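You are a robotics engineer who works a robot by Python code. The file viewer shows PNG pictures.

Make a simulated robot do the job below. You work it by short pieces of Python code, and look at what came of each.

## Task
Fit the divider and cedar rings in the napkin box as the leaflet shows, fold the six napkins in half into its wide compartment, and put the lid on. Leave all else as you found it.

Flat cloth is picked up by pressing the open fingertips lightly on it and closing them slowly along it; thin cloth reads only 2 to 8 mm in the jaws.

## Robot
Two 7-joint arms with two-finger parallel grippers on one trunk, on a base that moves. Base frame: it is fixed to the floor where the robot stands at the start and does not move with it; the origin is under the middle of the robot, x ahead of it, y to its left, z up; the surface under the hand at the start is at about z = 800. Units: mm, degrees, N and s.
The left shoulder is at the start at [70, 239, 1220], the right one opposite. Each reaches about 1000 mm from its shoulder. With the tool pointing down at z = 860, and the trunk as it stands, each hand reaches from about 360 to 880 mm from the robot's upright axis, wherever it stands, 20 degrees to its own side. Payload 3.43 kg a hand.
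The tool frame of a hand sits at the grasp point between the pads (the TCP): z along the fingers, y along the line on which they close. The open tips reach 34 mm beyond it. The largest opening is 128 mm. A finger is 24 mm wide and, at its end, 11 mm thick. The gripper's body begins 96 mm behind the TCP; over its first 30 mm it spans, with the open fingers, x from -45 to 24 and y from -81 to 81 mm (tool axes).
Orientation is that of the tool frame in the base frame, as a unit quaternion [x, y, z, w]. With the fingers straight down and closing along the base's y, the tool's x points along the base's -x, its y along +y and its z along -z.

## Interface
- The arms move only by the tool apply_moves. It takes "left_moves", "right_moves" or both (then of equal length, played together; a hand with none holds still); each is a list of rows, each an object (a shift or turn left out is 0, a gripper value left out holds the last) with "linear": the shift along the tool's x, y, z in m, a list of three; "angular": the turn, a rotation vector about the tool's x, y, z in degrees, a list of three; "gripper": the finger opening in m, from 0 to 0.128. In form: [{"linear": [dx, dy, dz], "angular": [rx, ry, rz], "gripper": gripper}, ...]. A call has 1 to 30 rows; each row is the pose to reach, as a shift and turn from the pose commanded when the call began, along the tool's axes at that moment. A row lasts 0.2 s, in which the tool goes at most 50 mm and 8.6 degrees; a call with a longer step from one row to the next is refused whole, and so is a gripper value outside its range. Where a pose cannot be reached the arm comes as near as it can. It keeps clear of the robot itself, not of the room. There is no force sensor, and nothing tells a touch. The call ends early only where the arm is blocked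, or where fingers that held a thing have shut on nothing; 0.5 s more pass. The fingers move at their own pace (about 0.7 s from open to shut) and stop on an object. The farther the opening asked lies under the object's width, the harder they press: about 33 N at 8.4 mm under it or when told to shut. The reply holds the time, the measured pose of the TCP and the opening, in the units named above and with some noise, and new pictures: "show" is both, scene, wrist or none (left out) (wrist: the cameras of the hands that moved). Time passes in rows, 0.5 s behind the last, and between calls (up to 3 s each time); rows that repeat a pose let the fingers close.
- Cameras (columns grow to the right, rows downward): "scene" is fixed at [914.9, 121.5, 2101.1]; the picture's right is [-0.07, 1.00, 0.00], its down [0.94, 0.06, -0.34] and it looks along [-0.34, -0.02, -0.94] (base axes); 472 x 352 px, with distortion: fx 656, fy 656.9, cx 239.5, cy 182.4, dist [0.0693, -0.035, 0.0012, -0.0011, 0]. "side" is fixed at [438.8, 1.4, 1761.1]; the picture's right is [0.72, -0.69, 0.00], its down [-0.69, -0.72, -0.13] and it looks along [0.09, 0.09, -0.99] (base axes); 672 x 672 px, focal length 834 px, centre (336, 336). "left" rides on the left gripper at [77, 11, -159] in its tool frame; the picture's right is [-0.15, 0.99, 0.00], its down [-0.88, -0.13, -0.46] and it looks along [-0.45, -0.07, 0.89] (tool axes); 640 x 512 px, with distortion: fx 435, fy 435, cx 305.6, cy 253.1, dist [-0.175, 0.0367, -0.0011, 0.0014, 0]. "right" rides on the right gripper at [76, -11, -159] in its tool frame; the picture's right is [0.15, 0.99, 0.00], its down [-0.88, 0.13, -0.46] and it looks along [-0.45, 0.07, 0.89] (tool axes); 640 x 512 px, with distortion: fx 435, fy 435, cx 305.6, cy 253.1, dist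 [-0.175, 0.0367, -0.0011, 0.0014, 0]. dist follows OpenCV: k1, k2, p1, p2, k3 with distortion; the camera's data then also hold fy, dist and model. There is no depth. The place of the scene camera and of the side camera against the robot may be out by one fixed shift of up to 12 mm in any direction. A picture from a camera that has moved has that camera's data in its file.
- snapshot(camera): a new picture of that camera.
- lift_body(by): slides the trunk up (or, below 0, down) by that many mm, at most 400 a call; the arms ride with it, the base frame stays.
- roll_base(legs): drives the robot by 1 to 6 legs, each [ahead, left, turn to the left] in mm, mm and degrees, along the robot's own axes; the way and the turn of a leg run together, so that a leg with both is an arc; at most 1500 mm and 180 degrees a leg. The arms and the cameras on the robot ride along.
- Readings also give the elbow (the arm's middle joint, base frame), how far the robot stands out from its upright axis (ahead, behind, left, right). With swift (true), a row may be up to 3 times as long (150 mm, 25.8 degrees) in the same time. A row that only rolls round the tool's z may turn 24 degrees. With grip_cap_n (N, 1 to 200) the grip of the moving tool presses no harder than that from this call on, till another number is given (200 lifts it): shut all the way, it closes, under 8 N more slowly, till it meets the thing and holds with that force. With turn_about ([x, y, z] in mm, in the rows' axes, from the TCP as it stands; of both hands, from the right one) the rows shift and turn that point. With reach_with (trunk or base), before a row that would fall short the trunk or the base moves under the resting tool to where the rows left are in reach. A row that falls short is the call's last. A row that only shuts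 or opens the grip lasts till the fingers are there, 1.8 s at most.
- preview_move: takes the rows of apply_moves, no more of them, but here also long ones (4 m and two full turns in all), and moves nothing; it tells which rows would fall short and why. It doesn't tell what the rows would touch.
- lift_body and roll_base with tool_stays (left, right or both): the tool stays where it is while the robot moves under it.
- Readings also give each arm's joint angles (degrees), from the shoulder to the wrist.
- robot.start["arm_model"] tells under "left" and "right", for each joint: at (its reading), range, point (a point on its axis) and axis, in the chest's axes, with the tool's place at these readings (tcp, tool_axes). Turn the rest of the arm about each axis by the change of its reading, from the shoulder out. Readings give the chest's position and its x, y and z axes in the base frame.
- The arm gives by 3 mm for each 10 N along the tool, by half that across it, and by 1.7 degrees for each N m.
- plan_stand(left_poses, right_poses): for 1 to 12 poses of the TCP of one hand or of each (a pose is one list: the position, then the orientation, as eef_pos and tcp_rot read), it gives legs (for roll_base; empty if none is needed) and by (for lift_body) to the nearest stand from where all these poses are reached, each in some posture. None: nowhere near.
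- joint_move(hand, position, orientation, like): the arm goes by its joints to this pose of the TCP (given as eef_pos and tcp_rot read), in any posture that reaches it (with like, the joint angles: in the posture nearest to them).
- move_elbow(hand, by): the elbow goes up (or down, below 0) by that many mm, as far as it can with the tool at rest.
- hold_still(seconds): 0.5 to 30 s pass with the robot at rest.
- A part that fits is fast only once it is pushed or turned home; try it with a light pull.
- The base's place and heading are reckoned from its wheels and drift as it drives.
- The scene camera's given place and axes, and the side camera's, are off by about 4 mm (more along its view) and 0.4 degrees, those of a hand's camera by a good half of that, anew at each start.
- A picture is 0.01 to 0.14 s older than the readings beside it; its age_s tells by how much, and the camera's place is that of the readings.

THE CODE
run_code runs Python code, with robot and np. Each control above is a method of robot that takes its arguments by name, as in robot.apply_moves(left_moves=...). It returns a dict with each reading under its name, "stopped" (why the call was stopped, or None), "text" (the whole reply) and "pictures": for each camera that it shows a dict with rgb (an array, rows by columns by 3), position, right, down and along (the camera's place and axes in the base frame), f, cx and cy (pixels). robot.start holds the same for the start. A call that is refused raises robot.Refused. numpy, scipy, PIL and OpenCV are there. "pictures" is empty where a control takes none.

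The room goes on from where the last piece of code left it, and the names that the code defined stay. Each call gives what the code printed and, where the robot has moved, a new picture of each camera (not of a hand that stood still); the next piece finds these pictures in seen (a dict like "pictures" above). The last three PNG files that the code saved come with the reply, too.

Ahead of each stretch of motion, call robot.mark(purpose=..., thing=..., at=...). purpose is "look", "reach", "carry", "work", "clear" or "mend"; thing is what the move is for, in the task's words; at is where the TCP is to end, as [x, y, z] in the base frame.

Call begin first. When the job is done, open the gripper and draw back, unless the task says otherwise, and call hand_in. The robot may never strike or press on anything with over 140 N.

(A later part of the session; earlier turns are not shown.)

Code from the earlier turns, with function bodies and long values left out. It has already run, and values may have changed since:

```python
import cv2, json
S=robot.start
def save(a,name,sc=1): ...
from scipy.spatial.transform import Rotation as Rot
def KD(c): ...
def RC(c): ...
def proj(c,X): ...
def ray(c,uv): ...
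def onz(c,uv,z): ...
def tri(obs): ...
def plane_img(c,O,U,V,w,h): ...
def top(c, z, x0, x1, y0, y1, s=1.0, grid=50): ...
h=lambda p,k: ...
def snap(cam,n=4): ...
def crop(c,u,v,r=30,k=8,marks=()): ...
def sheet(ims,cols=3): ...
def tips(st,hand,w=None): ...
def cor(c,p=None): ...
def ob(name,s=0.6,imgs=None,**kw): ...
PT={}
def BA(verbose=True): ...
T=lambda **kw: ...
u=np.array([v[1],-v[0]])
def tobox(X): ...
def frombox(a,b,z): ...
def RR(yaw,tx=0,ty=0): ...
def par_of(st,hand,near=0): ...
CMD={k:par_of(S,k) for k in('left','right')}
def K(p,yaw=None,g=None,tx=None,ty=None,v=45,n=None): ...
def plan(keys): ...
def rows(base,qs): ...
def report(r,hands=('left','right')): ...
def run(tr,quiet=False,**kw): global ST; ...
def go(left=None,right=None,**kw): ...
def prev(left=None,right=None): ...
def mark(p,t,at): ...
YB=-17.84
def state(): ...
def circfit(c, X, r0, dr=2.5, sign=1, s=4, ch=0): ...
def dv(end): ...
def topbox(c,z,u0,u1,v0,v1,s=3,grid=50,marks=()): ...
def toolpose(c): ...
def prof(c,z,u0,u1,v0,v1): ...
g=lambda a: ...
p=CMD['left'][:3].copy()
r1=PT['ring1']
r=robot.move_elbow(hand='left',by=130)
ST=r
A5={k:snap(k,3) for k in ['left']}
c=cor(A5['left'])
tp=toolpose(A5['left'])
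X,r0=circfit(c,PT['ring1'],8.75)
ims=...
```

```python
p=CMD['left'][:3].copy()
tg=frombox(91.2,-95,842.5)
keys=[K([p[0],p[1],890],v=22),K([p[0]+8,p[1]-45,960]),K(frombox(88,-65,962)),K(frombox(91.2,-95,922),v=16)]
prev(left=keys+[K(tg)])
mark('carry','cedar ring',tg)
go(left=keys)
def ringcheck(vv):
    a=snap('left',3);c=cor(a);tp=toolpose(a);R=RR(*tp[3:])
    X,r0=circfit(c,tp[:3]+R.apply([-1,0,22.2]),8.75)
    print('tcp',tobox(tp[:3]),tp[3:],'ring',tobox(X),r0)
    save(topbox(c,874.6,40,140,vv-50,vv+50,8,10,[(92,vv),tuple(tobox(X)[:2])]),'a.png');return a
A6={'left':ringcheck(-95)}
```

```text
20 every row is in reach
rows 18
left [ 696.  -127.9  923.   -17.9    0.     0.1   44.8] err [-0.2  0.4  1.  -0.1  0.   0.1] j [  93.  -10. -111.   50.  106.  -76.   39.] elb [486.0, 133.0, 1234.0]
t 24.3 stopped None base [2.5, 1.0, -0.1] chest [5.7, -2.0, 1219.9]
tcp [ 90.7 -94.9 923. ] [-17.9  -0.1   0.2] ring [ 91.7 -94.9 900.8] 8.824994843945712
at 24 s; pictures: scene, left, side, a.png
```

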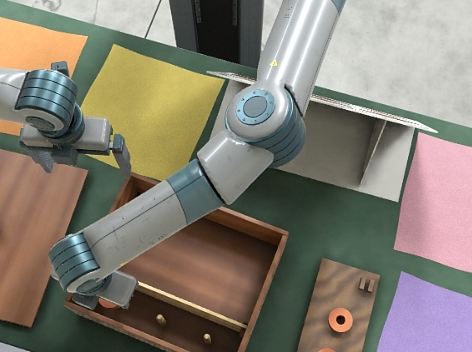

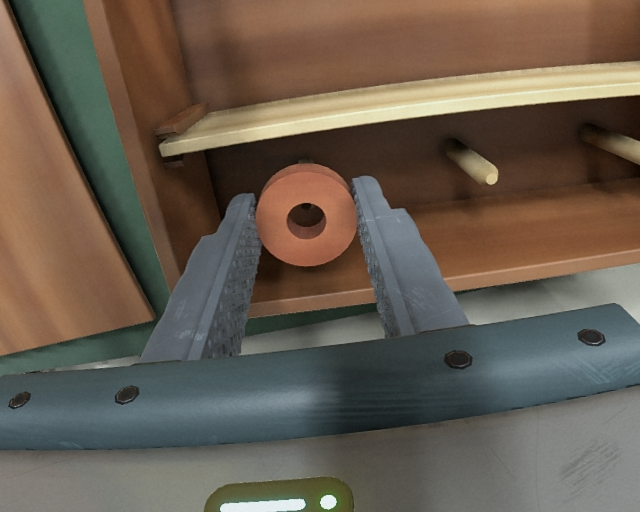

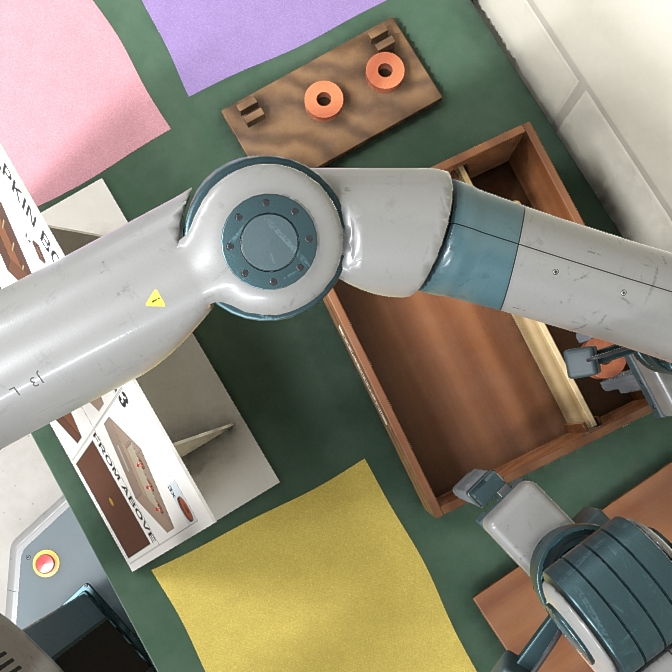

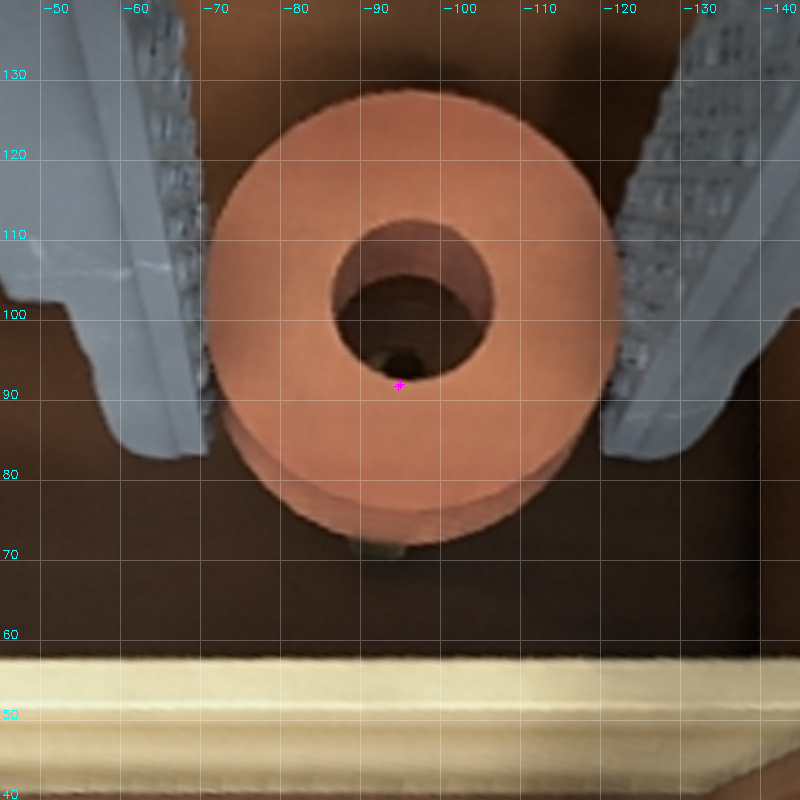

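```python
go(left=[K(frombox(92,-95.2,900),v=11),K(frombox(92,-95.2,848),v=18),K(frombox(92,-95.2,839),v=5)])
a=snap('left',3);c=cor(a);tp=toolpose(a);R=RR(*tp[3:]);print(tobox(tp[:3]))
X,r0=circfit(c,tp[:3]+R.apply([-1,0,22.2]),23,sign=-1);print(R.inv().apply(X-tp[:3]),r0)
A7={'left':a}
```

```text
rows 8
left [ 696.9 -128.9  843.6  -17.9   -0.    -0.1   44.8] err [ 0.  -0.2  4.6 -0.1 -0.  -0.1] j [  86.  -13. -113.   43.  103.  -72.   36.] elb [479.0, 116.0, 1179.0]
t 26.2 stopped None base [2.5, 1.0, -0.1] chest [4.3, -1.8, 1222.0]
[ 92.1 -95.4 843.7]
[ 0.1 -0.2 22.2] 23.623247566676515
at 26 s; pictures: scene, left, side
```

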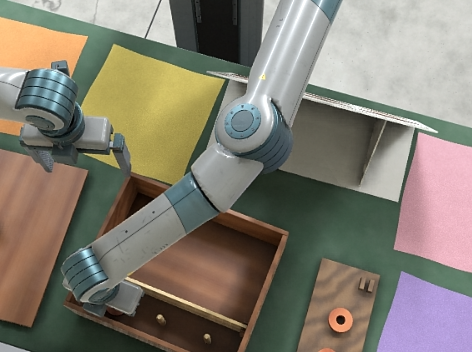

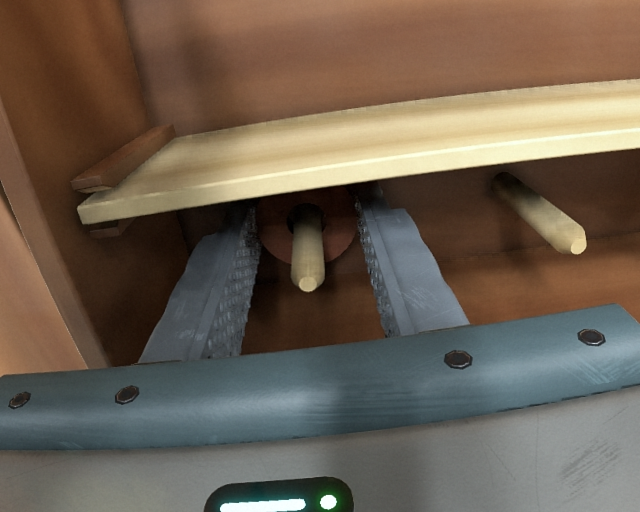

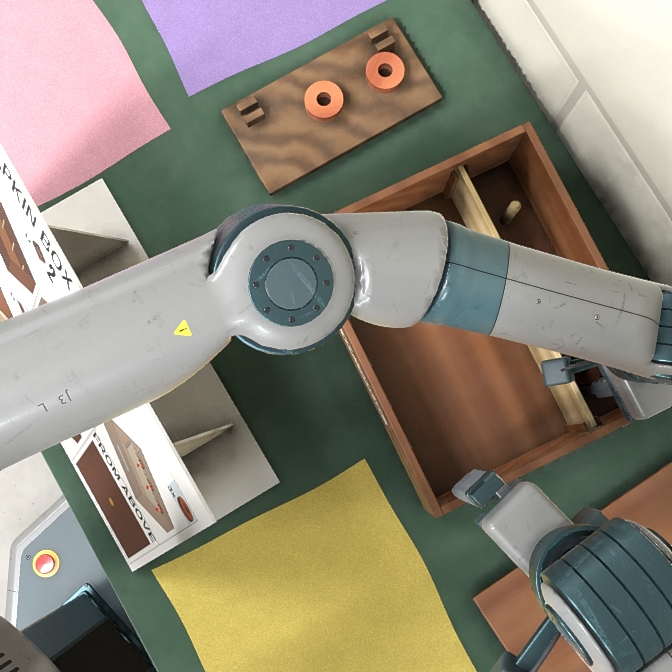

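```python
cs=cor(snap('side',3))
r2,_=circfit(cs,PT['ring2'],8.7);r3,_=circfit(cs,PT['ring3'],8.7);print(r2,r3)
p=frombox(92,-95.2,0)
mark('clear','cedar ring',[p[0],p[1],950])
go(left=[K([p[0],p[1],845],g=57,n=2),K([p[0],p[1],945],v=35)],quiet=True)
mark('reach','cedar ring',[r2[0],r2[1],847.5])
go(left=[K([p[0],p[1]+50,965],g=62),K([r2[0],r2[1]-35,945]),K([r2[0],r2[1]-0.7,880],v=30),K([r2[0],r2[1]-0.7,847.5],v=14),K(None,g=30,n=1)])
a=snap('left',3);c=cor(a);tp=toolpose(a);R=RR(*tp[3:])
X,r0=circfit(c,np.r_[tp[:2],823.6],8.75);OFF=R.inv().apply(X-tp[:3]);print(OFF,r0)
```

```text
[700.3 303.5 823.6] [778.  279.3 823.4]
rows 18
left [700.4 303.9 847.8 -17.9  -0.1  -0.3  43.7] err [ 0.1  1.1  0.3 -0.1 -0.1 -0.3] j [  94.   36. -119.   77.   99.  -64.   20.] elb [434.0, 468.0, 1226.0]
t 32.6 stopped None base [2.5, 1.0, -0.1] chest [5.5, 0.2, 1219.4]
[-0.3  0.  24.2] 8.834144217652048
at 33 s; pictures: scene, left, side
```

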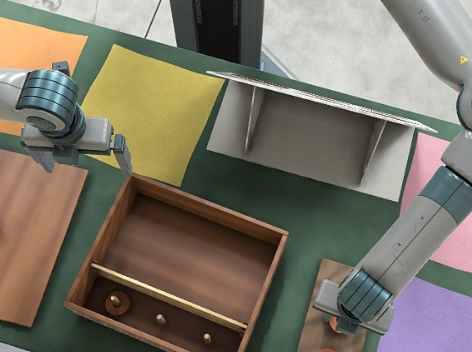

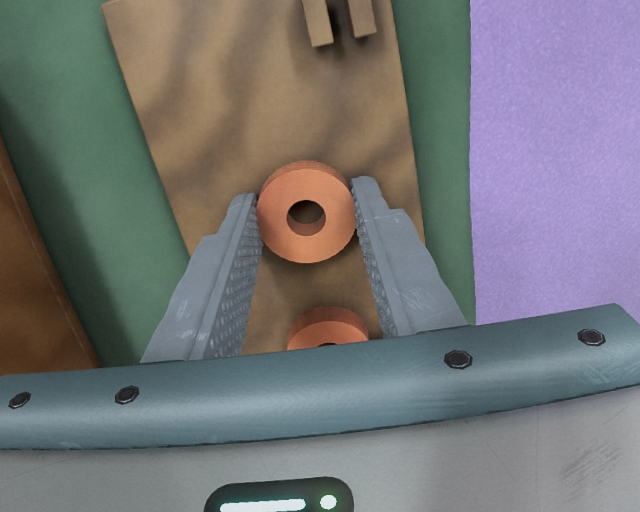

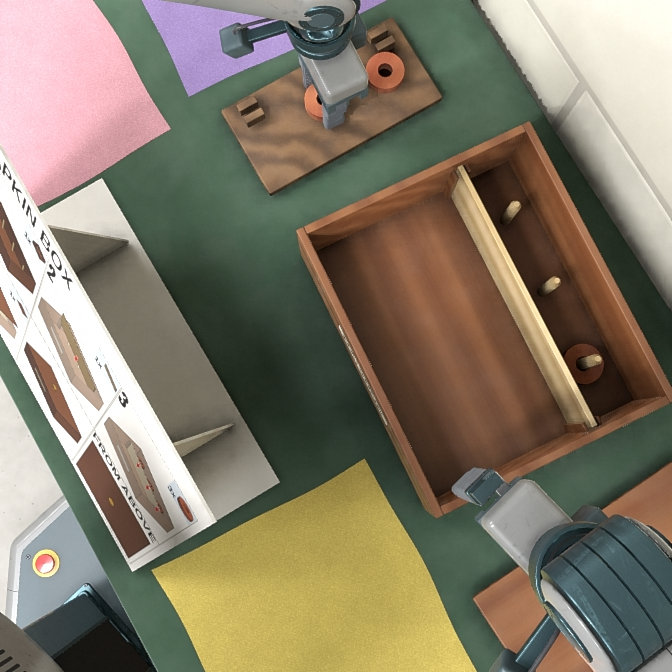

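```python
print(tobox(tri([(cor(A7['left']),(578,246)),(cor(A6['left']),(492,177))])[0]),tobox(onz(cor(A7['left']),(308.5,284),874.6)),tobox(onz(cor(A6['left']),(492,177),874.6)))
p=CMD['left'][:3].copy()
tg=frombox(92.4,0,844.5)
mark('carry','cedar ring',tg)
go(left=[K([p[0],p[1],890],v=22),K([p[0]+3,p[1]-45,960]),K(frombox(91,25,962)),K(frombox(92.4,0,925),v=16),K(frombox(92.4,0,900),v=10),K(frombox(92.4,0,855),v=18),K(tg,v=6)])
```

```text
[ 91.6  -1.7 877.9] [ 93.9 -94.6 874.6] [ 92.5  -0.1 874.6]
rows 22
left [726.1 -39.4 845.6 -17.9  -0.1  -0.2  43.8] err [-0.3 -1.2  1.1 -0.1 -0.1 -0.2] j [  88.   -2. -114.   51.  104.  -70.   34.] elb [496.0, 191.0, 1193.0]
t 37.3 stopped None base [2.5, 1.0, -0.1] chest [5.6, -1.5, 1220.0]
at 37 s; pictures: scene, left, side
```

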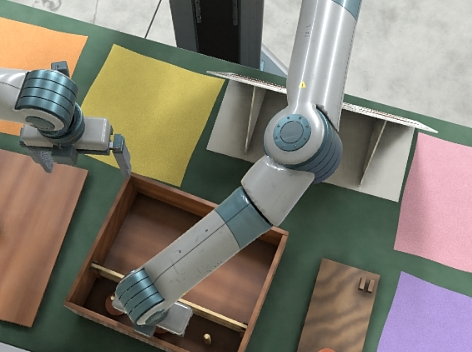

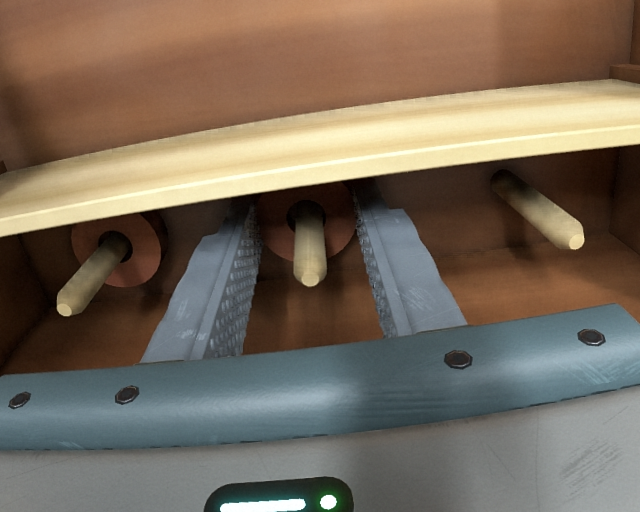

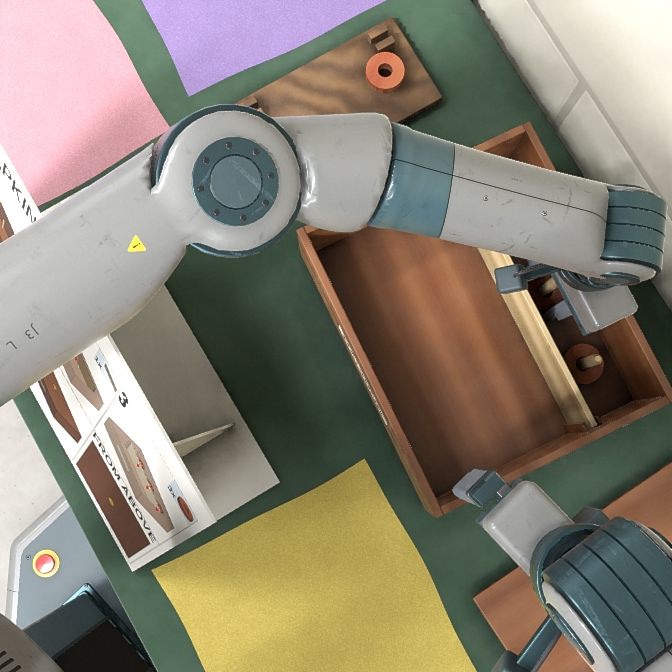

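```python
a=snap('left',2);print(tobox(onz(cor(a),(576.5,241.5),874.6)))
p=CMD['left'][:3].copy()
mark('clear','cedar ring',[p[0],p[1],945])
go(left=[K([p[0],p[1],846],g=57,n=2),K([p[0],p[1],945],v=35)],quiet=True)
mark('reach','cedar ring',[r3[0],r3[1],847.5])
go(left=[K([p[0]+6,p[1]+50,965],YB+5,g=61),K([r3[0]-4,r3[1]-30,950],22),K([r3[0],r3[1]-0.7,920],27,v=25)])
A8={'left':snap('left',3)}
c=cor(A8['left']);print(circfit(c,r3,8.75))
save(top(c,810,700,860,200,400,5,10),'a.png')
```

```text
[ 93.4  94.8 874.6]
rows 10
left [778.4 278.1 920.7  27.   -0.1  -0.   60.8] err [ 0.4 -0.5  0.7 -0.  -0.1 -0. ] j [  96.   25. -118.   56.  109.  -73.   54.] elb [469.0, 396.0, 1249.0]
t 43.1 stopped None base [2.5, 1.0, -0.1] chest [5.8, -0.2, 1219.1]
(array([778.5, 278.8, 823.4]), np.float64(8.822597305438558))
at 43 s; pictures: scene, left, side, a.png
```

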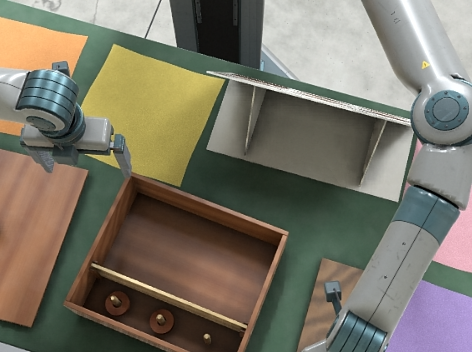

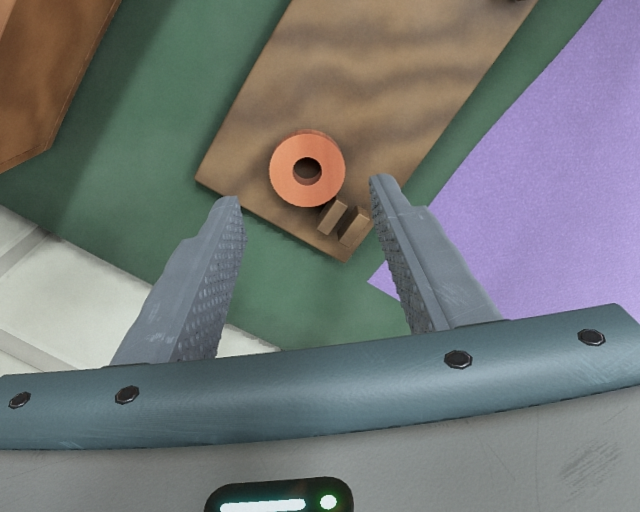

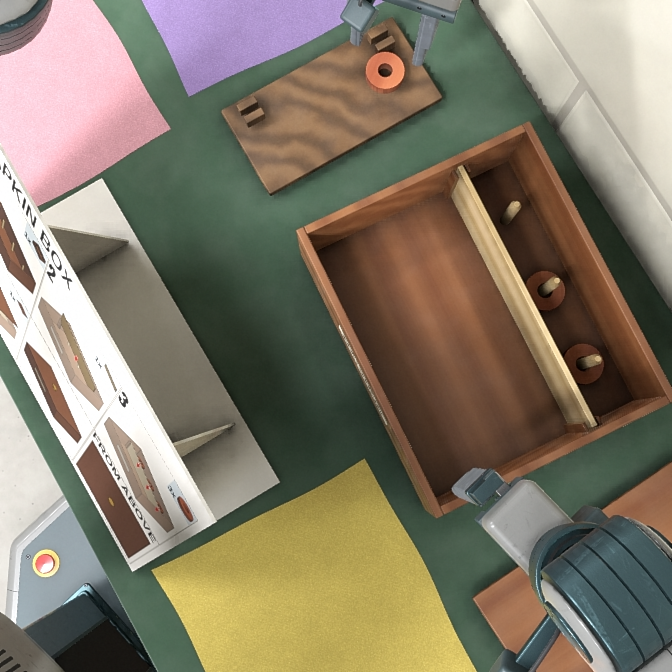

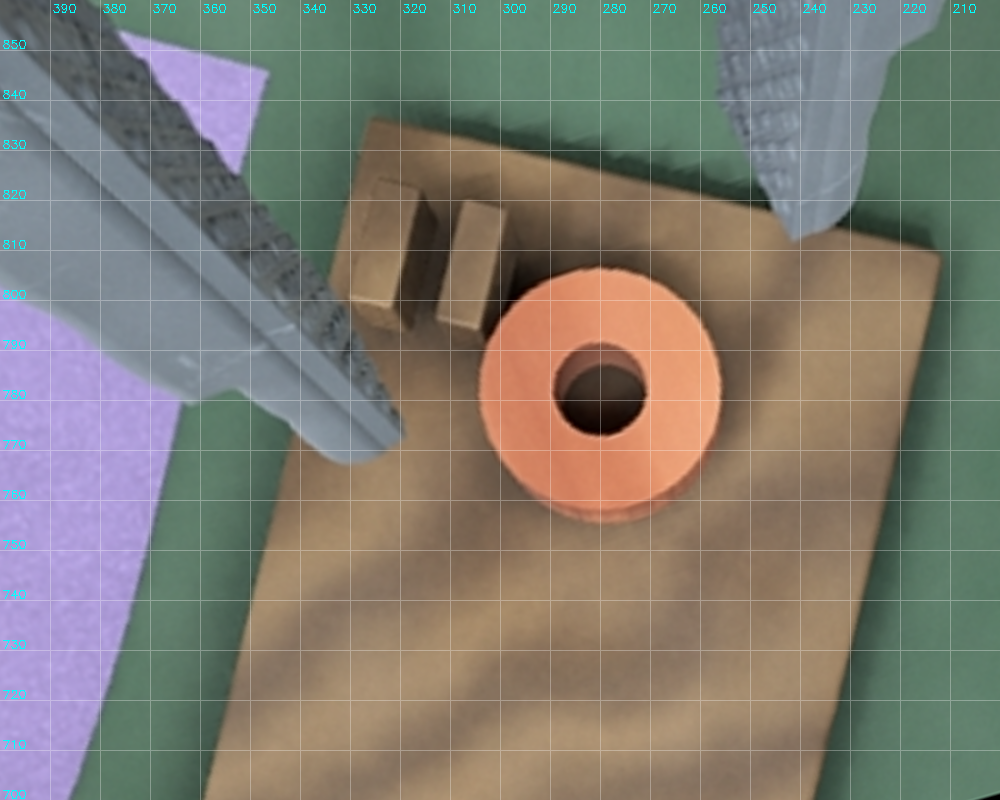

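```python
go(left=[K([778.3,279,880],v=25),K([778.3,279,847.5],v=14),K(None,g=30,n=1)])
a=snap('left',3);c=cor(a);tp=toolpose(a);R=RR(*tp[3:])
X,r0=circfit(c,np.r_[tp[:2],823.6],8.75);OFF=R.inv().apply(X-tp[:3]);print(OFF,r0)
if abs(OFF[0])<2 and 42<ST['left_width']<47:
    p=CMD['left'][:3].copy()
    uu=92.9+OFF[0];tg=frombox(uu,95.3,844.5)
    mark('carry','cedar ring',tg)
    go(left=[K([p[0],p[1],890],v=22),K([p[0]-3,p[1]-45,958],15),K(frombox(uu,112,960),YB+3),K(frombox(uu,95.3,925),YB,v=16),K(frombox(uu,95.3,900),v=10),K(frombox(uu,95.3,855),v=18),K(tg,v=6)])
```

```text
rows 6
left [778.9 278.9 848.   26.9  -0.1   0.1  44.8] err [ 0.6 -0.1  0.5 -0.1 -0.1  0.1] j [  90.   23. -118.   52.  108.  -68.   52.] elb [475.0, 383.0, 1205.0]
t 45.0 stopped None base [2.5, 1.0, -0.1] chest [5.7, -0.2, 1221.0]
[ 0.5  0.  24.4] 8.82265747195492
rows 20
left [756.9  51.6 846.  -17.9  -0.1  -0.3  44.6] err [ 0.3 -0.6  1.5 -0.1 -0.1 -0.3] j [  88.    6. -114.   52.  104.  -70.   26.] elb [499.0, 251.0, 1192.0]
t 49.5 stopped None base [2.5, 1.0, -0.1] chest [5.6, -1.1, 1219.2]
at 50 s; pictures: scene, left, side
```

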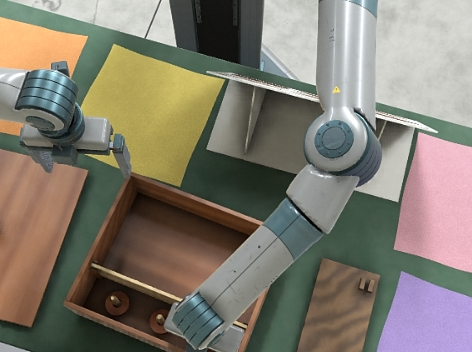

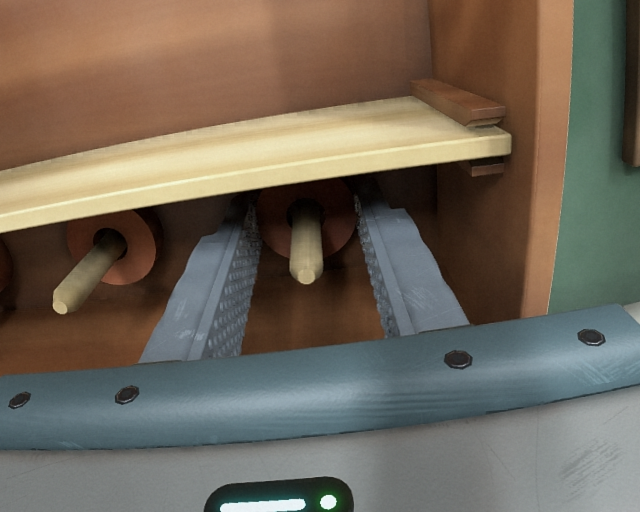

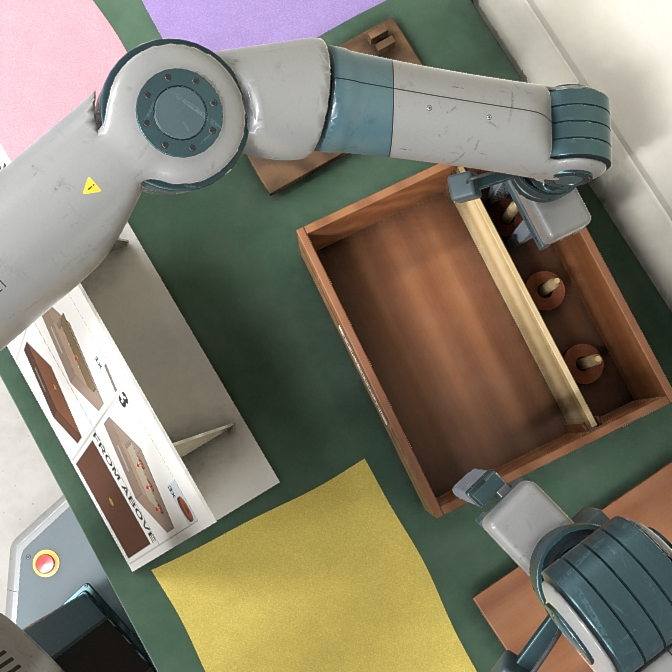

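```python
p=CMD['left'][:3].copy()
mark('clear','cedar ring',[p[0],p[1],975])
go(left=[K([p[0],p[1],846],g=57,n=2),K([p[0],p[1],940],v=35),K([p[0]-15,p[1],975],g=50,v=35)])
B0={k:snap(k,4) for k in['scene','side','right','left']}
ZT=798.
save(np.hstack([top(cor(B0['scene']),ZT,50,500,-500,100,1.2),top(cor(B0['side']),ZT,50,500,-500,100,1.2)]),'a.png')
def pose(p,yaw,tx=0,ty=0): return list(map(float,p))+RR(yaw,tx,ty).as_quat().tolist()
print(RR(-108,20,0).apply([0,0,-1]),u)
r=robot.plan_stand(left_poses=[pose([166,-94,835],-16),pose([166,-94,1050],-16),pose(frombox(30,115,1060),YB-90),pose(frombox(-70,115,850),YB-90)],right_poses=[pose([388,-158,835],-16),pose([388,-158,1050],-16),pose(frombox(30,-115,1060),YB-90),pose(frombox(-70,-115,850),YB-90)])
print(r)
```

```text
rows 7
left [740.9  52.1 975.1 -17.9  -0.2  -0.3  49.8] err [-0.7 -0.1  0.1 -0.1 -0.2 -0.3] j [ 100.   10. -112.   62.  108.  -76.   31.] elb [493.0, 280.0, 1282.0]
t 52.3 stopped None base [2.5, 1.0, -0.1] chest [5.8, -1.0, 1220.0]
[ 0.3 -0.1  0.9] [ 1.  -0.3]
{'stopped': None, 'text': 'legs: [[0.0, 150.0, 0.0], [0.0, 0.0, -15.0]]\nby: 100.0', 'legs': [[0.0, 150.0, 0.0], [0.0, 0.0, -15.0]], 'by': 100.0, 'pictures': {}}
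at 52 s; pictures: scene, left, side, a.png
```

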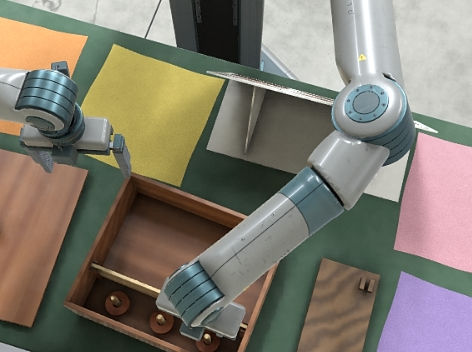

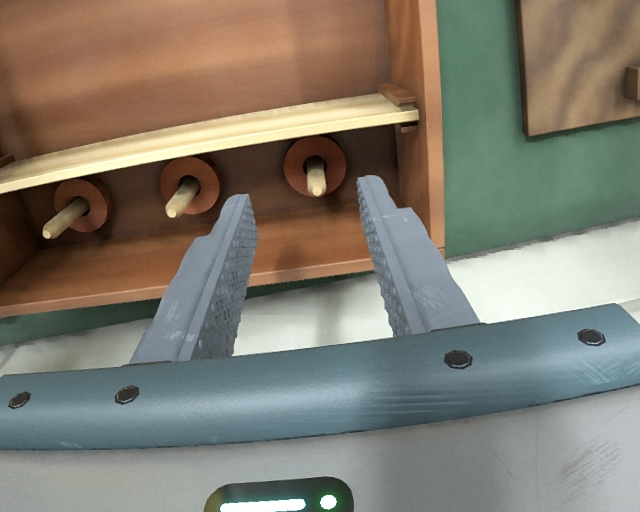

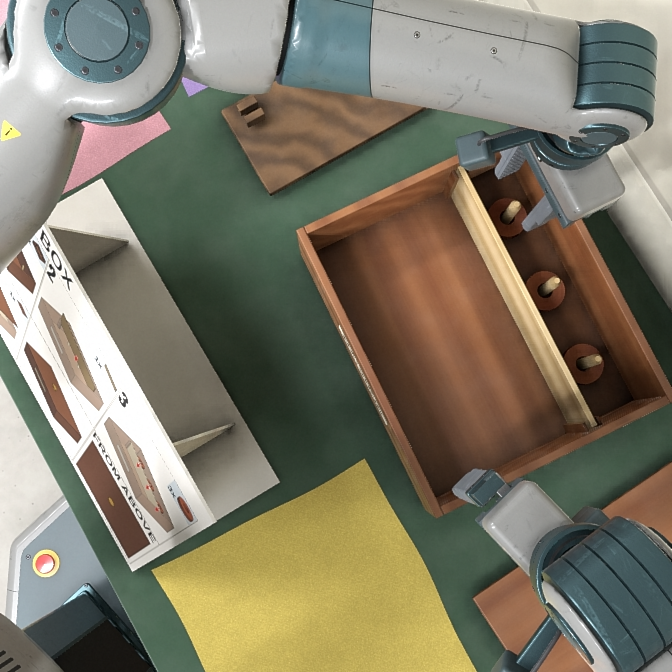

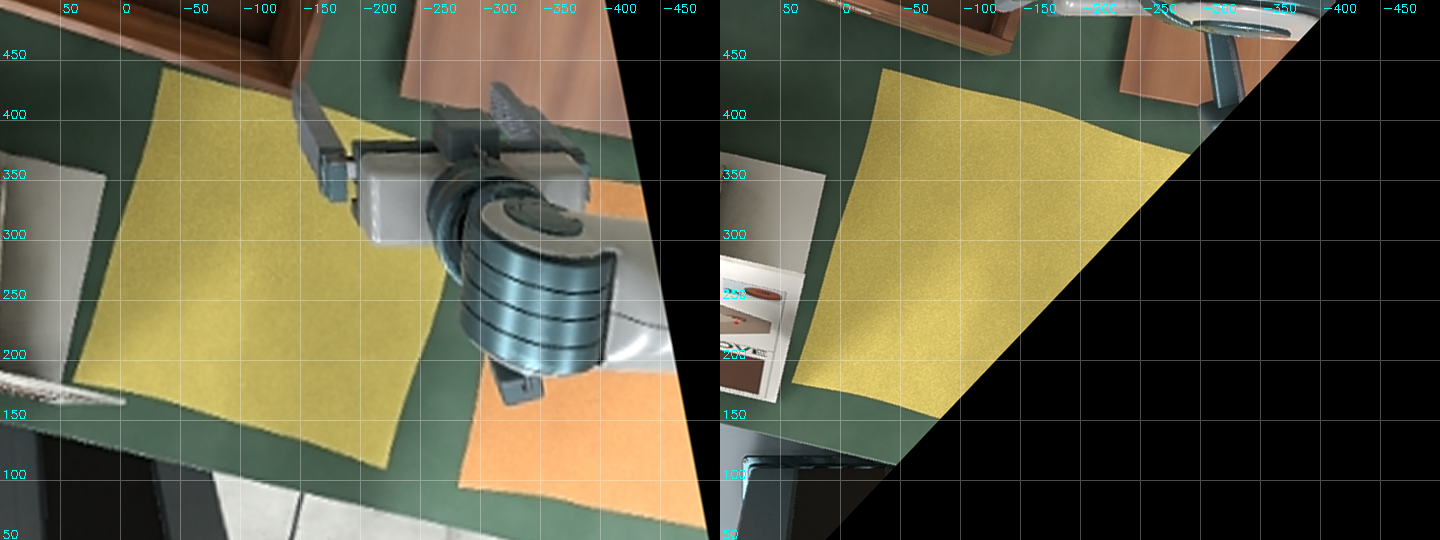

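```python
AM=S['arm_model']
def fk(hd,q):
    m=AM[hd];R=np.eye(3);t=np.zeros(3);pts=[];axs=[]
    for i in range(7):
        p=np.array(m['point'][i]);a=np.array(m['axis'][i]);a=a/np.linalg.norm(a)
        pts.append(R@p+t);axs.append(R@a)
        Ri=cv2.Rodrigues(a*np.radians(q[i]-m['at'][i]))[0]
        t=R@(p-Ri@p)+t;R=R@Ri
    return R@np.array(m['tcp'])+t,R@np.array(m['tool_axes']).T,np.array(pts),np.array(axs)
def chestT(base,zc):
    Rz=Rot.from_euler('z',base[2],degrees=True).as_matrix();return Rz@Rot.from_euler('y',0.25,degrees=True).as_matrix(),np.r_[base[:2],zc]+Rz@[3,-1,0]
def ik(hd,q,p,R,base,zc,its=12):
    Rc,tc=chestT(base,zc);p=Rc.T@(p-tc);R=Rc.T@R;q=np.array(q,float);rg=np.array(AM[hd]['range'])
    for it in range(its):
        x,Rx,pts,axs=fk(hd,q)
        e=np.r_[(p-x)/300,Rot.from_matrix(R@Rx.T).as_rotvec()]
        if np.linalg.norm(e)<1e-3:break
        J=np.vstack([np.cross(axs,x-pts).T/300,axs.T])
        dq=J.T@np.linalg.solve(J@J.T+2e-3*np.eye(6),e)
        q=np.clip(q+np.degrees(dq)*min(1,0.3/np.abs(dq).max()),rg[:,0],rg[:,1])
    x,Rx,pts,axs=fk(hd,q)
    return q,np.linalg.norm(p-x)+100*Rot.from_matrix(R@Rx.T).magnitude(),pts@Rc.T+tc
cs=cor(B0['side']);LBR=onz(cs,h((265,1142),2),800);LTR=PT['leafTR'];LTL=onz(cor(B0['scene']),h((1310,395),3),LTR[2]);print(LBR,LTR,LTL)
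LEAF=np.array([LBR+(LTR-LBR)*a+(LTL-LTR)*b for a in np.linspace(0,1,16) for b in np.linspace(0,1,25)])
def segd(a,b,X):
    d=b-a;t=np.clip((X-a)@d/(d@d+1e-9),0,1);return np.linalg.norm(X-a-t[:,None]*d,axis=1).min()
def caps(pts,q):
    R=RR(*q[3:6]);f=lambda a:q[:3]+R.apply(a);w=q[6]/2+8
    return [(pts[1],pts[3],60),(pts[3],pts[3],78),(pts[3],pts[5],50),(pts[5],f([0,0,-150]),58),(f([-10,-55,-120]),f([-10,55,-120]),42),(f([85,0,-170]),f([30,0,-170]),32),(f([0,w,22]),f([0,w,-90]),16),(f([0,-w,22]),f([0,-w,-90]),16)]
def sim(tr,base,zc,q0=None,verbose=True):
    q0=q0 or {hd:ST[hd+'_joint angles'] for hd in tr};qs={hd:np.array(q0[hd]) for hd in tr}
    n=len(next(iter(tr.values())));info={hd:[] for hd in tr};mut=[]
    for i in range(n):
        cp={}
        for hd in tr:
            t=tr[hd][i];qs[hd],e,pts=ik(hd,qs[hd],t[:3],RR(*t[3:6]).as_matrix(),base,zc)
            cp[hd]=caps(pts,t);d=[segd(a,b,LEAF)-r for a,b,r in cp[hd]]
            rg=np.array(AM[hd]['range']);mg=np.minimum(qs[hd]-rg[:,0],rg[:,1]-qs[hd])
            info[hd].append((e,min(d),np.argmin(d),mg.min(),mg.argmin()+1,*pts[3]))
        if len(tr)==2:
            mut.append(min(segd(a,b,np.linspace(c_,d_,8))-r-r2 for a,b,r in cp['left'] for c_,d_,r2 in cp['right']))
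    if verbose:
        for hd in tr:
            I=np.array(info[hd]);i=I[:,1].argmin();j=I[:,3].argmin()
            print(f' {hd}: err {I[:,0].max():.0f}@{I[:,0].argmax()} leaf {I[i,1]:.0f}(part {I[i,2]:.0f})@{i} jmargin {I[j,3]:.0f}(j{I[j,4]:.0f})@{j} end',np.round(qs[hd]),'elb',I[-1,5:])
        if mut: print(f' mutual {min(mut):.0f}@{np.argmin(mut)} of {n}')
    return qs
def pair(c,ang,z,half=115,g=None,tx=None,v=45,n=None,flipL=0,flipR=0):
    # ang: tool yaw; the left hand is on the camera side (tool +x) of the centre
    d=-np.array([np.cos(np.radians(ang)),np.sin(np.radians(ang))]);c=np.array(c[:2],float)
    return K([*(c+half*d),z],ang+flipL,g,tx,0,v,n),K([*(c-half*d),z],ang+flipR,g,tx,0,v,n)
def two(ks): return dict(left=[k[0] for k in ks],right=[k[1] for k in ks])
YC=np.array([276.3,-128.5]);YY=-15.9
def trial(base,dz):
    sv={k:v_.copy() for k,v_ in CMD.items()}
    try:
        Rz=Rot.from_euler('z',base[2],degrees=True)
        for hd in CMD: CMD[hd][:3]=Rz.apply(CMD[hd][:3])+[base[0],base[1],dz];CMD[hd][3]+=base[2]
        l,r=pair(YC,YY,1000,g=50)
        ks=[(K([400,70,1150]),K([400,-220,1130])),(K([200,-70,1100]),K([395,-175,1060])),(l,r),pair(YC,YY,835),pair(YC,YY,1000),pair([400,-170],-50,1060),pair([520,-120],-95,1070),pair(frombox(20,0,0),YB-90,1070),pair(frombox(25,0,0),YB-90,950),pair(frombox(-70,0,0),YB-90,850,tx=-20)]
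        print(base,dz);sim(plan(two(ks)),np.array(base,float),1220+dz)
    finally: CMD.update(sv)
for b,dz in[((-60,0,0),150),((-90,0,0),120),((-40,80,-15),150),((-60,120,-15),120),((-90,40,-10),120)]: trial(b,dz)
```

```text
[166.   54.3 800. ] [ 316.3   21.2 1063.8] [ 404.8  428.8 1063.8]
(-60, 0, 0) 150
 left: err 0@46 leaf 40(part 6)@9 jmargin 0(j2)@21 end [  85.   19. -133.   86.   60.  -35.  -17.] elb [ 416.8  355.5 1311.7]
 right: err 0@13 leaf 114(part 3)@53 jmargin 14(j4)@8 end [  60.   24.  -96.   95. -140.   79.    9.] elb [ 359.  -381.5 1167.5]
 mutual 35@35 of 54
(-90, 0, 0) 120
 left: err 0@46 leaf 39(part 6)@9 jmargin 2(j2)@21 end [  86.   20. -129.   82.   68.  -38.  -27.] elb [ 386.3  360.8 1289.6]
 right: err 0@12 leaf 114(part 3)@53 jmargin 18(j6)@0 end [  65.   23.  -96.   93. -135.   78.    7.] elb [ 345.3 -377.3 1165.4]
 mutual 35@35 of 54
(-40, 80, -15) 150
 left: err 0@46 leaf 38(part 6)@10 jmargin 1(j2)@22 end [  85.   30. -134.   98.   47.  -43.    4.] elb [ 504.   380.1 1314.3]
 right: err 0@23 leaf 114(part 3)@54 jmargin 18(j6)@0 end [  62.   16.  -98.   91. -139.   74.   -2.] elb [ 295.3 -352.5 1168.4]
 mutual 35@36 of 55
(-60, 120, -15) 120
 left: err 3@20 leaf 38(part 6)@11 jmargin 0(j2)@19 end [  85.   28. -127.   95.   54.  -48.   -4.] elb [ 486.9  405.1 1284.6]
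 right: err 0@13 leaf 114(part 3)@54 jmargin 17(j6)@0 end [  65.   20.  -97.   91. -135.   73.   -6.] elb [ 274.1 -340.1 1164.9]
 mutual 35@36 of 55
(-90, 40, -10) 120
 left: err 0@21 leaf 38(part 6)@9 jmargin 6(j2)@21 end [  87.   29. -130.   90.   60.  -40.  -15.] elb [ 430.   377.  1297.4]
 right: err 0@0 leaf 114(part 3)@53 jmargin 18(j6)@0 end [  66.   15.  -98.   87. -133.   74.   -1.] elb [ 300.  -355.3 1168. ]
 mutual 35@35 of 54
at 52 s; pictures: none, as the robot has not moved
```

```python
def resync(r):
    global ST
    ST=r
    for hd in CMD:
        g_=CMD[hd][6];CMD[hd]=par_of(r,hd,CMD[hd][3]);CMD[hd][6]=g_
    report(r)
def base(): return np.array(ST['robot x, y, heading'],float)
def zc(): return ST['chest position'][2]
mark('reach','yellow napkin',[166,-97,835])
resync(robot.lift_body(by=120))
resync(robot.roll_base(legs=[[-95,32,-10]]))
ks=[(K([400,45,1160],-20,50,0,0),K([370,-235,1130],-13,80,0,0)),(K([215,-45,1130],YY),K([385,-195,1070],YY,50)),pair(YC,YY,990,g=50,v=35)]
tr=plan(two(ks));sim(tr,base(),zc());prev(**two(ks+[pair(YC,YY,835)]))
```

```text
left [ 741.7   51.9 1094.6  -17.9   -0.1   -0.2   49.8] err [ 0.  0.  0. -0. -0. -0.] j [ 100.   10. -112.   62.  108.  -76.   31.] elb [493.0, 280.0, 1402.0]
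right [ 490.4 -178.8 1151.7    0.1    0.1    0.1  128. ] err [0. 0. 0. 0. 0. 0.] j [ 90.  42. -81. 124. -85.  98. -98.] elb [409.0, -503.9, 1343.0]
t 54.5 stopped None base [2.5, 1.0, -0.1] chest [6.6, -1.2, 1339.4]
left [ 646.7  -40.8 1093.9  -28.2   -0.1    0.    49.8] err [0. 0. 0. 0. 0. 0.] j [ 100.   10. -112.   62.  108.  -77.   31.] elb [442.0, 228.0, 1401.0]
right [ 359.  -223.1 1151.4  -10.1    0.1    0.2  128. ] err [ 0.  0.  0.  0. -0. -0.] j [ 90.  42. -81. 124. -85.  98. -98.] elb [219.0, -528.0, 1343.0]
t 56.5 stopped None base [-96.3, 40.5, -10.4] chest [-85.7, 37.8, 1339.3]
 left: err 0@1 leaf 53(part 6)@8 jmargin 10(j2)@16 end [ 104.  -13. -121.  127.   80.  -55.  134.] elb [ 385.9   66.2 1424. ]
 right: err 0@8 leaf 126(part 4)@16 jmargin 17(j6)@0 end [  76.   32.  -90.  114. -104.   88.  -92.] elb [ 253.6 -470.3 1244.4]
 mutual 44@11 of 17
21 every row is in reach
at 56 s; pictures: scene, right, left, side
```

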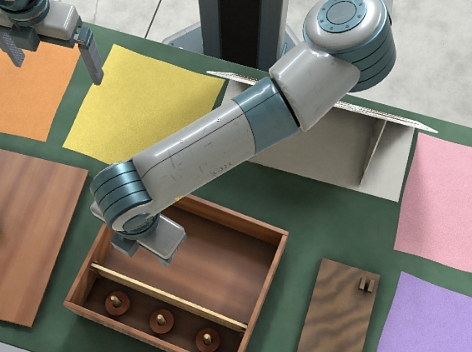

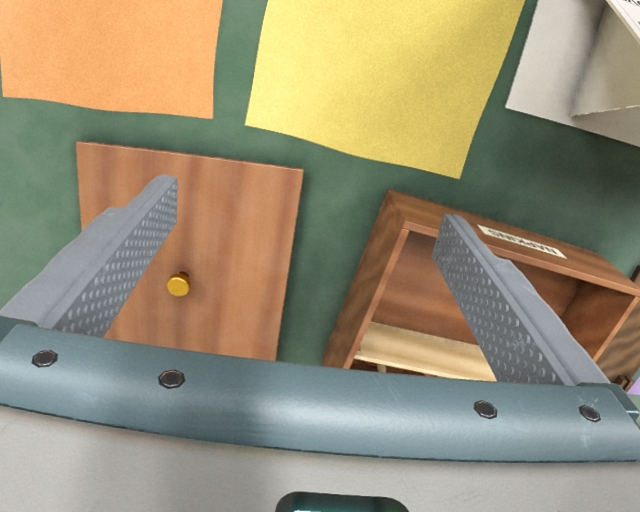

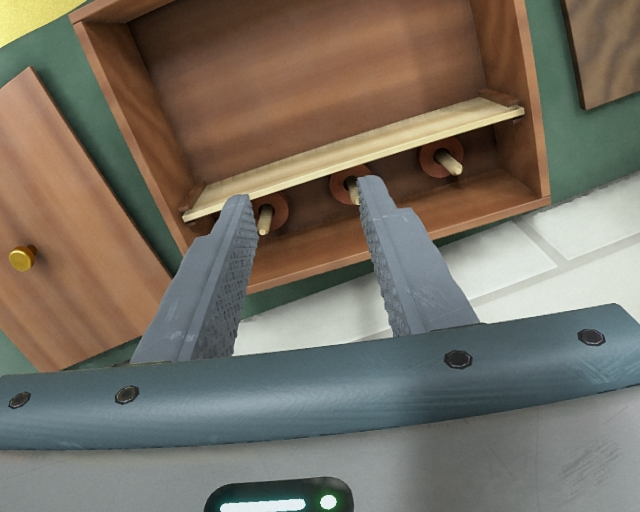

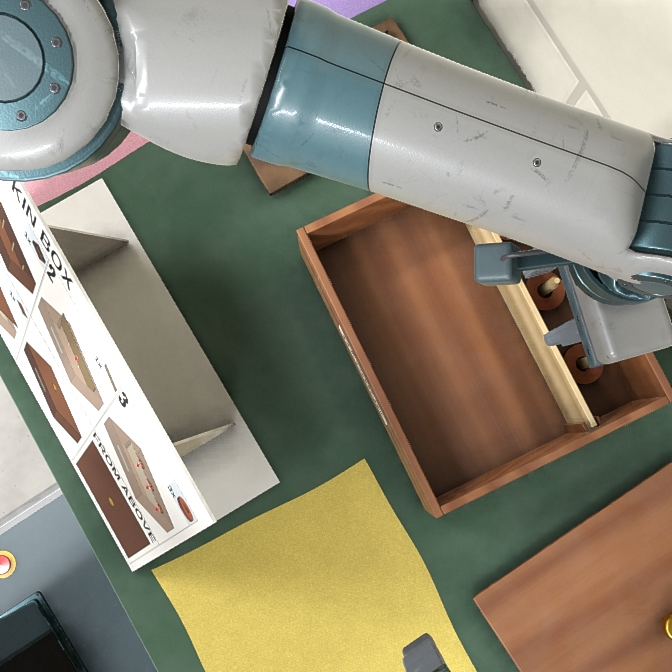

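```python
B1={k:snap(k,3) for k in['scene','side','right','left']}
cr,cl=cor(B1['right']),cor(B1['left'])
print('yel FL',onz(cr,(460,179),ZT),PT['yel'],'FR',onz(cr,(245,125),ZT),onz(cor(B1['scene']),(63,146),ZT))
print('leafb',onz(cr,(505,107),799),PT['leafb'])
print('pegs',tobox(onz(cl,[(263,231),(456,170)],874.6)),'box FL',tobox(onz(cl,(551,204),901.4)),tobox(onz(cl,(73,23),901.4)))
save(top(cr,ZT,200,950,-900,200,1.2),'a.png')
save(top(cl,901.4,400,950,-500,300,1.6),'b.png')
```

```text
yel FL [443.4 -35.8 798. ] [444.2 -35.3 797.3] FR [ 370.2 -296.6  798. ] [ 369.6 -293.9  798. ]
leafb [354.2  10.7 799. ] [354.4  11.7 798. ]
pegs [[ 93.  -95.7 874.6]
 [ 92.8  91.5 874.6]] box FL [140.7 165.2 901.4] [-132.7 -166.5  901.4]
at 56 s; pictures: a.png, b.png
```

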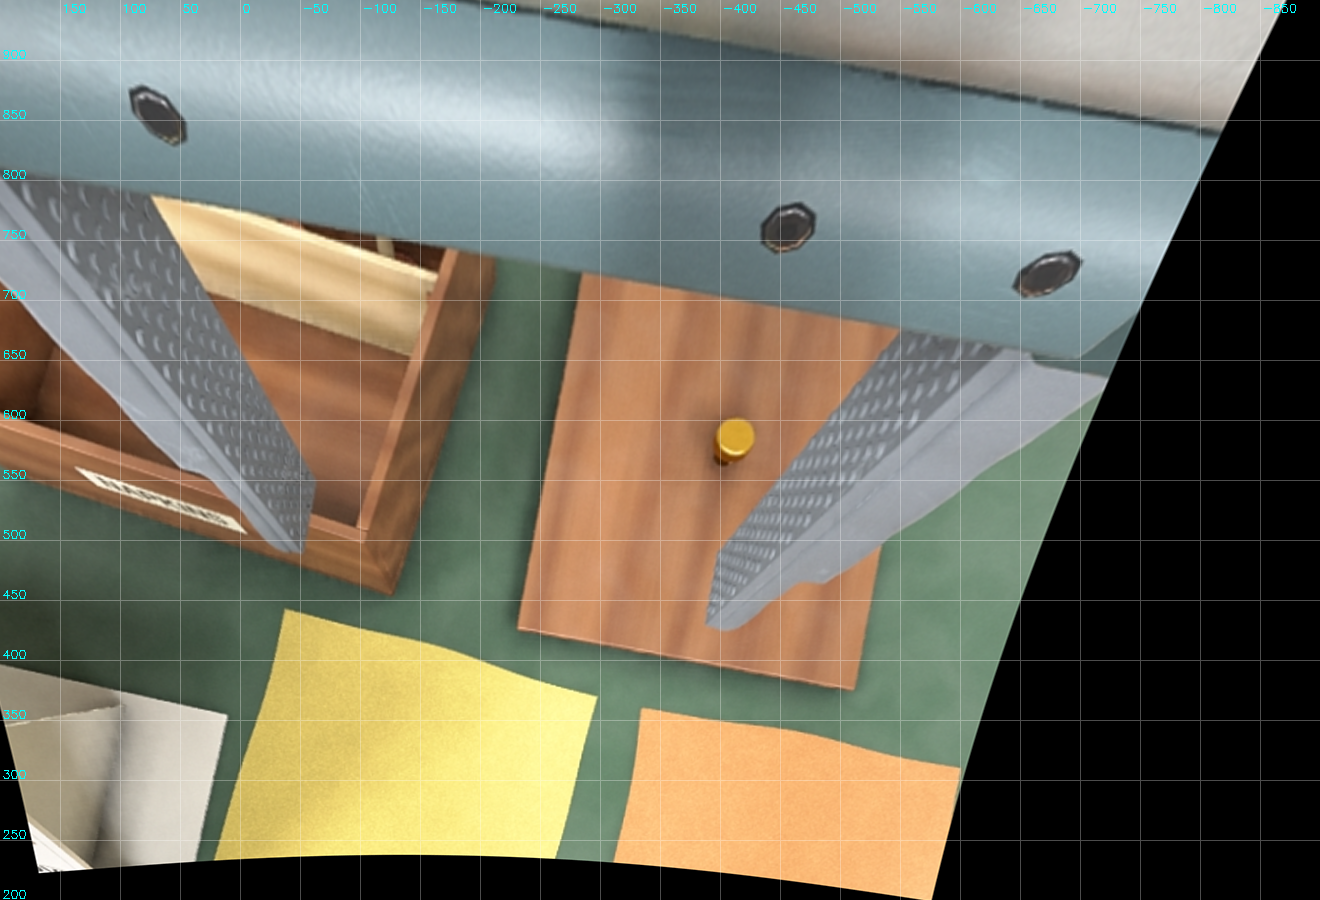

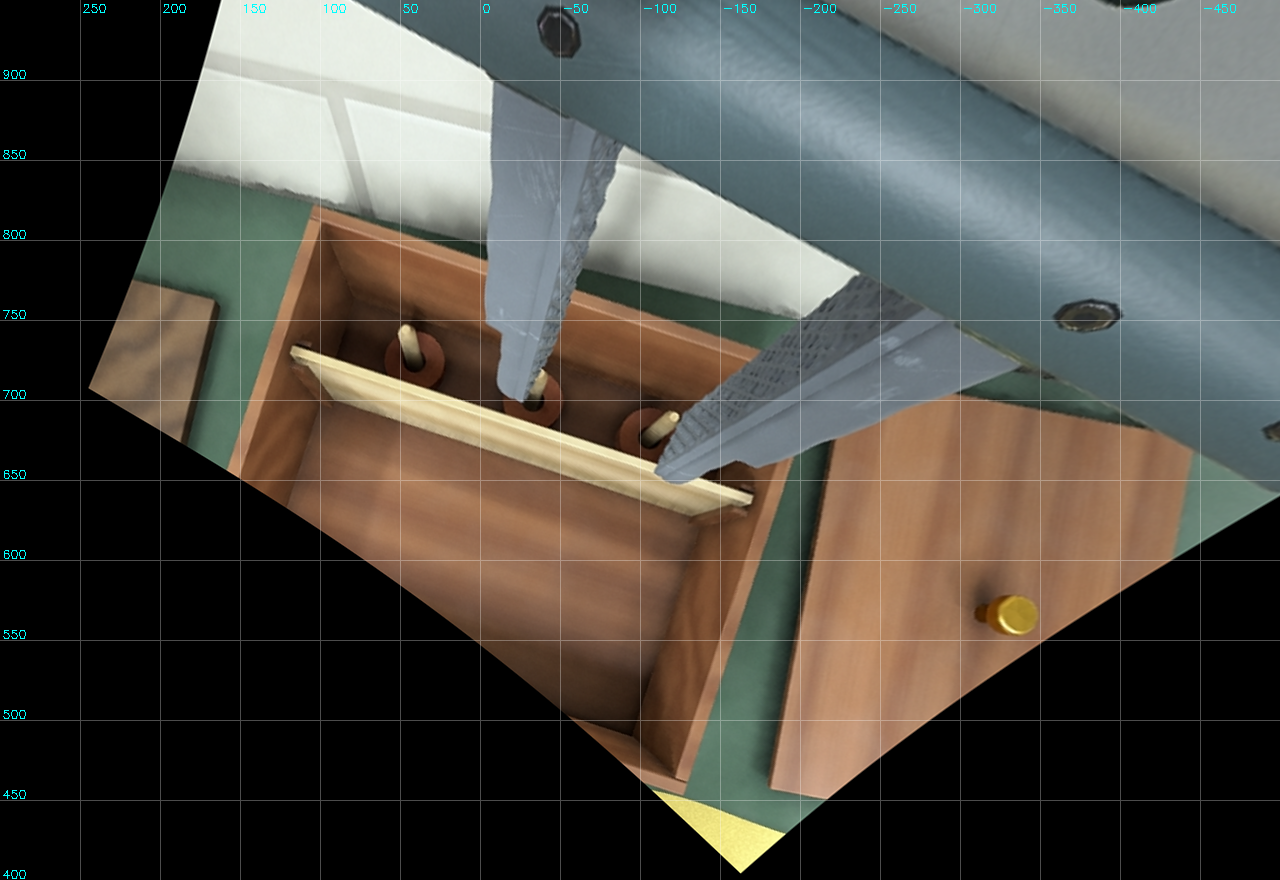

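```python
YC=np.array([276.3,-128.3])
ks=[(K([400,45,1160],-20,50,0,0),K([370,-235,1130],-13,80,0,0)),(K([215,-45,1130],YY),K([385,-195,1070],YY,50)),pair(YC,YY,960,g=50,v=40,half=112)]
go(**two(ks))
B2={k:snap(k,3) for k in['scene','side','right','left']}
save(np.hstack([top(cor(B2['left']),ZT,50,500,-400,100,1.4),top(cor(B2['right']),ZT,50,500,-400,100,1.4)]),'a.png')
```

```text
rows 17
left [167.3 -98.  960.4 -15.7  -0.   -0.1  49.8] err [-1.3 -0.4  0.4  0.2 -0.  -0.1] j [  95.  -12. -119.  126.   75.  -63.  135.] elb [405.0, 77.0, 1358.0]
right [ 382.7 -157.8  961.7  -15.7   -0.2   -0.1   49. ] err [-1.3  1.2  1.7  0.2 -0.2 -0.1] j [  73.   32.  -91.  116. -108.   87.  -91.] elb [253.0, -470.0, 1225.0]
t 61.2 stopped None base [-96.4, 40.5, -10.4] chest [-88.4, 37.9, 1338.3]
at 61 s; pictures: scene, right, left, side, a.png
```

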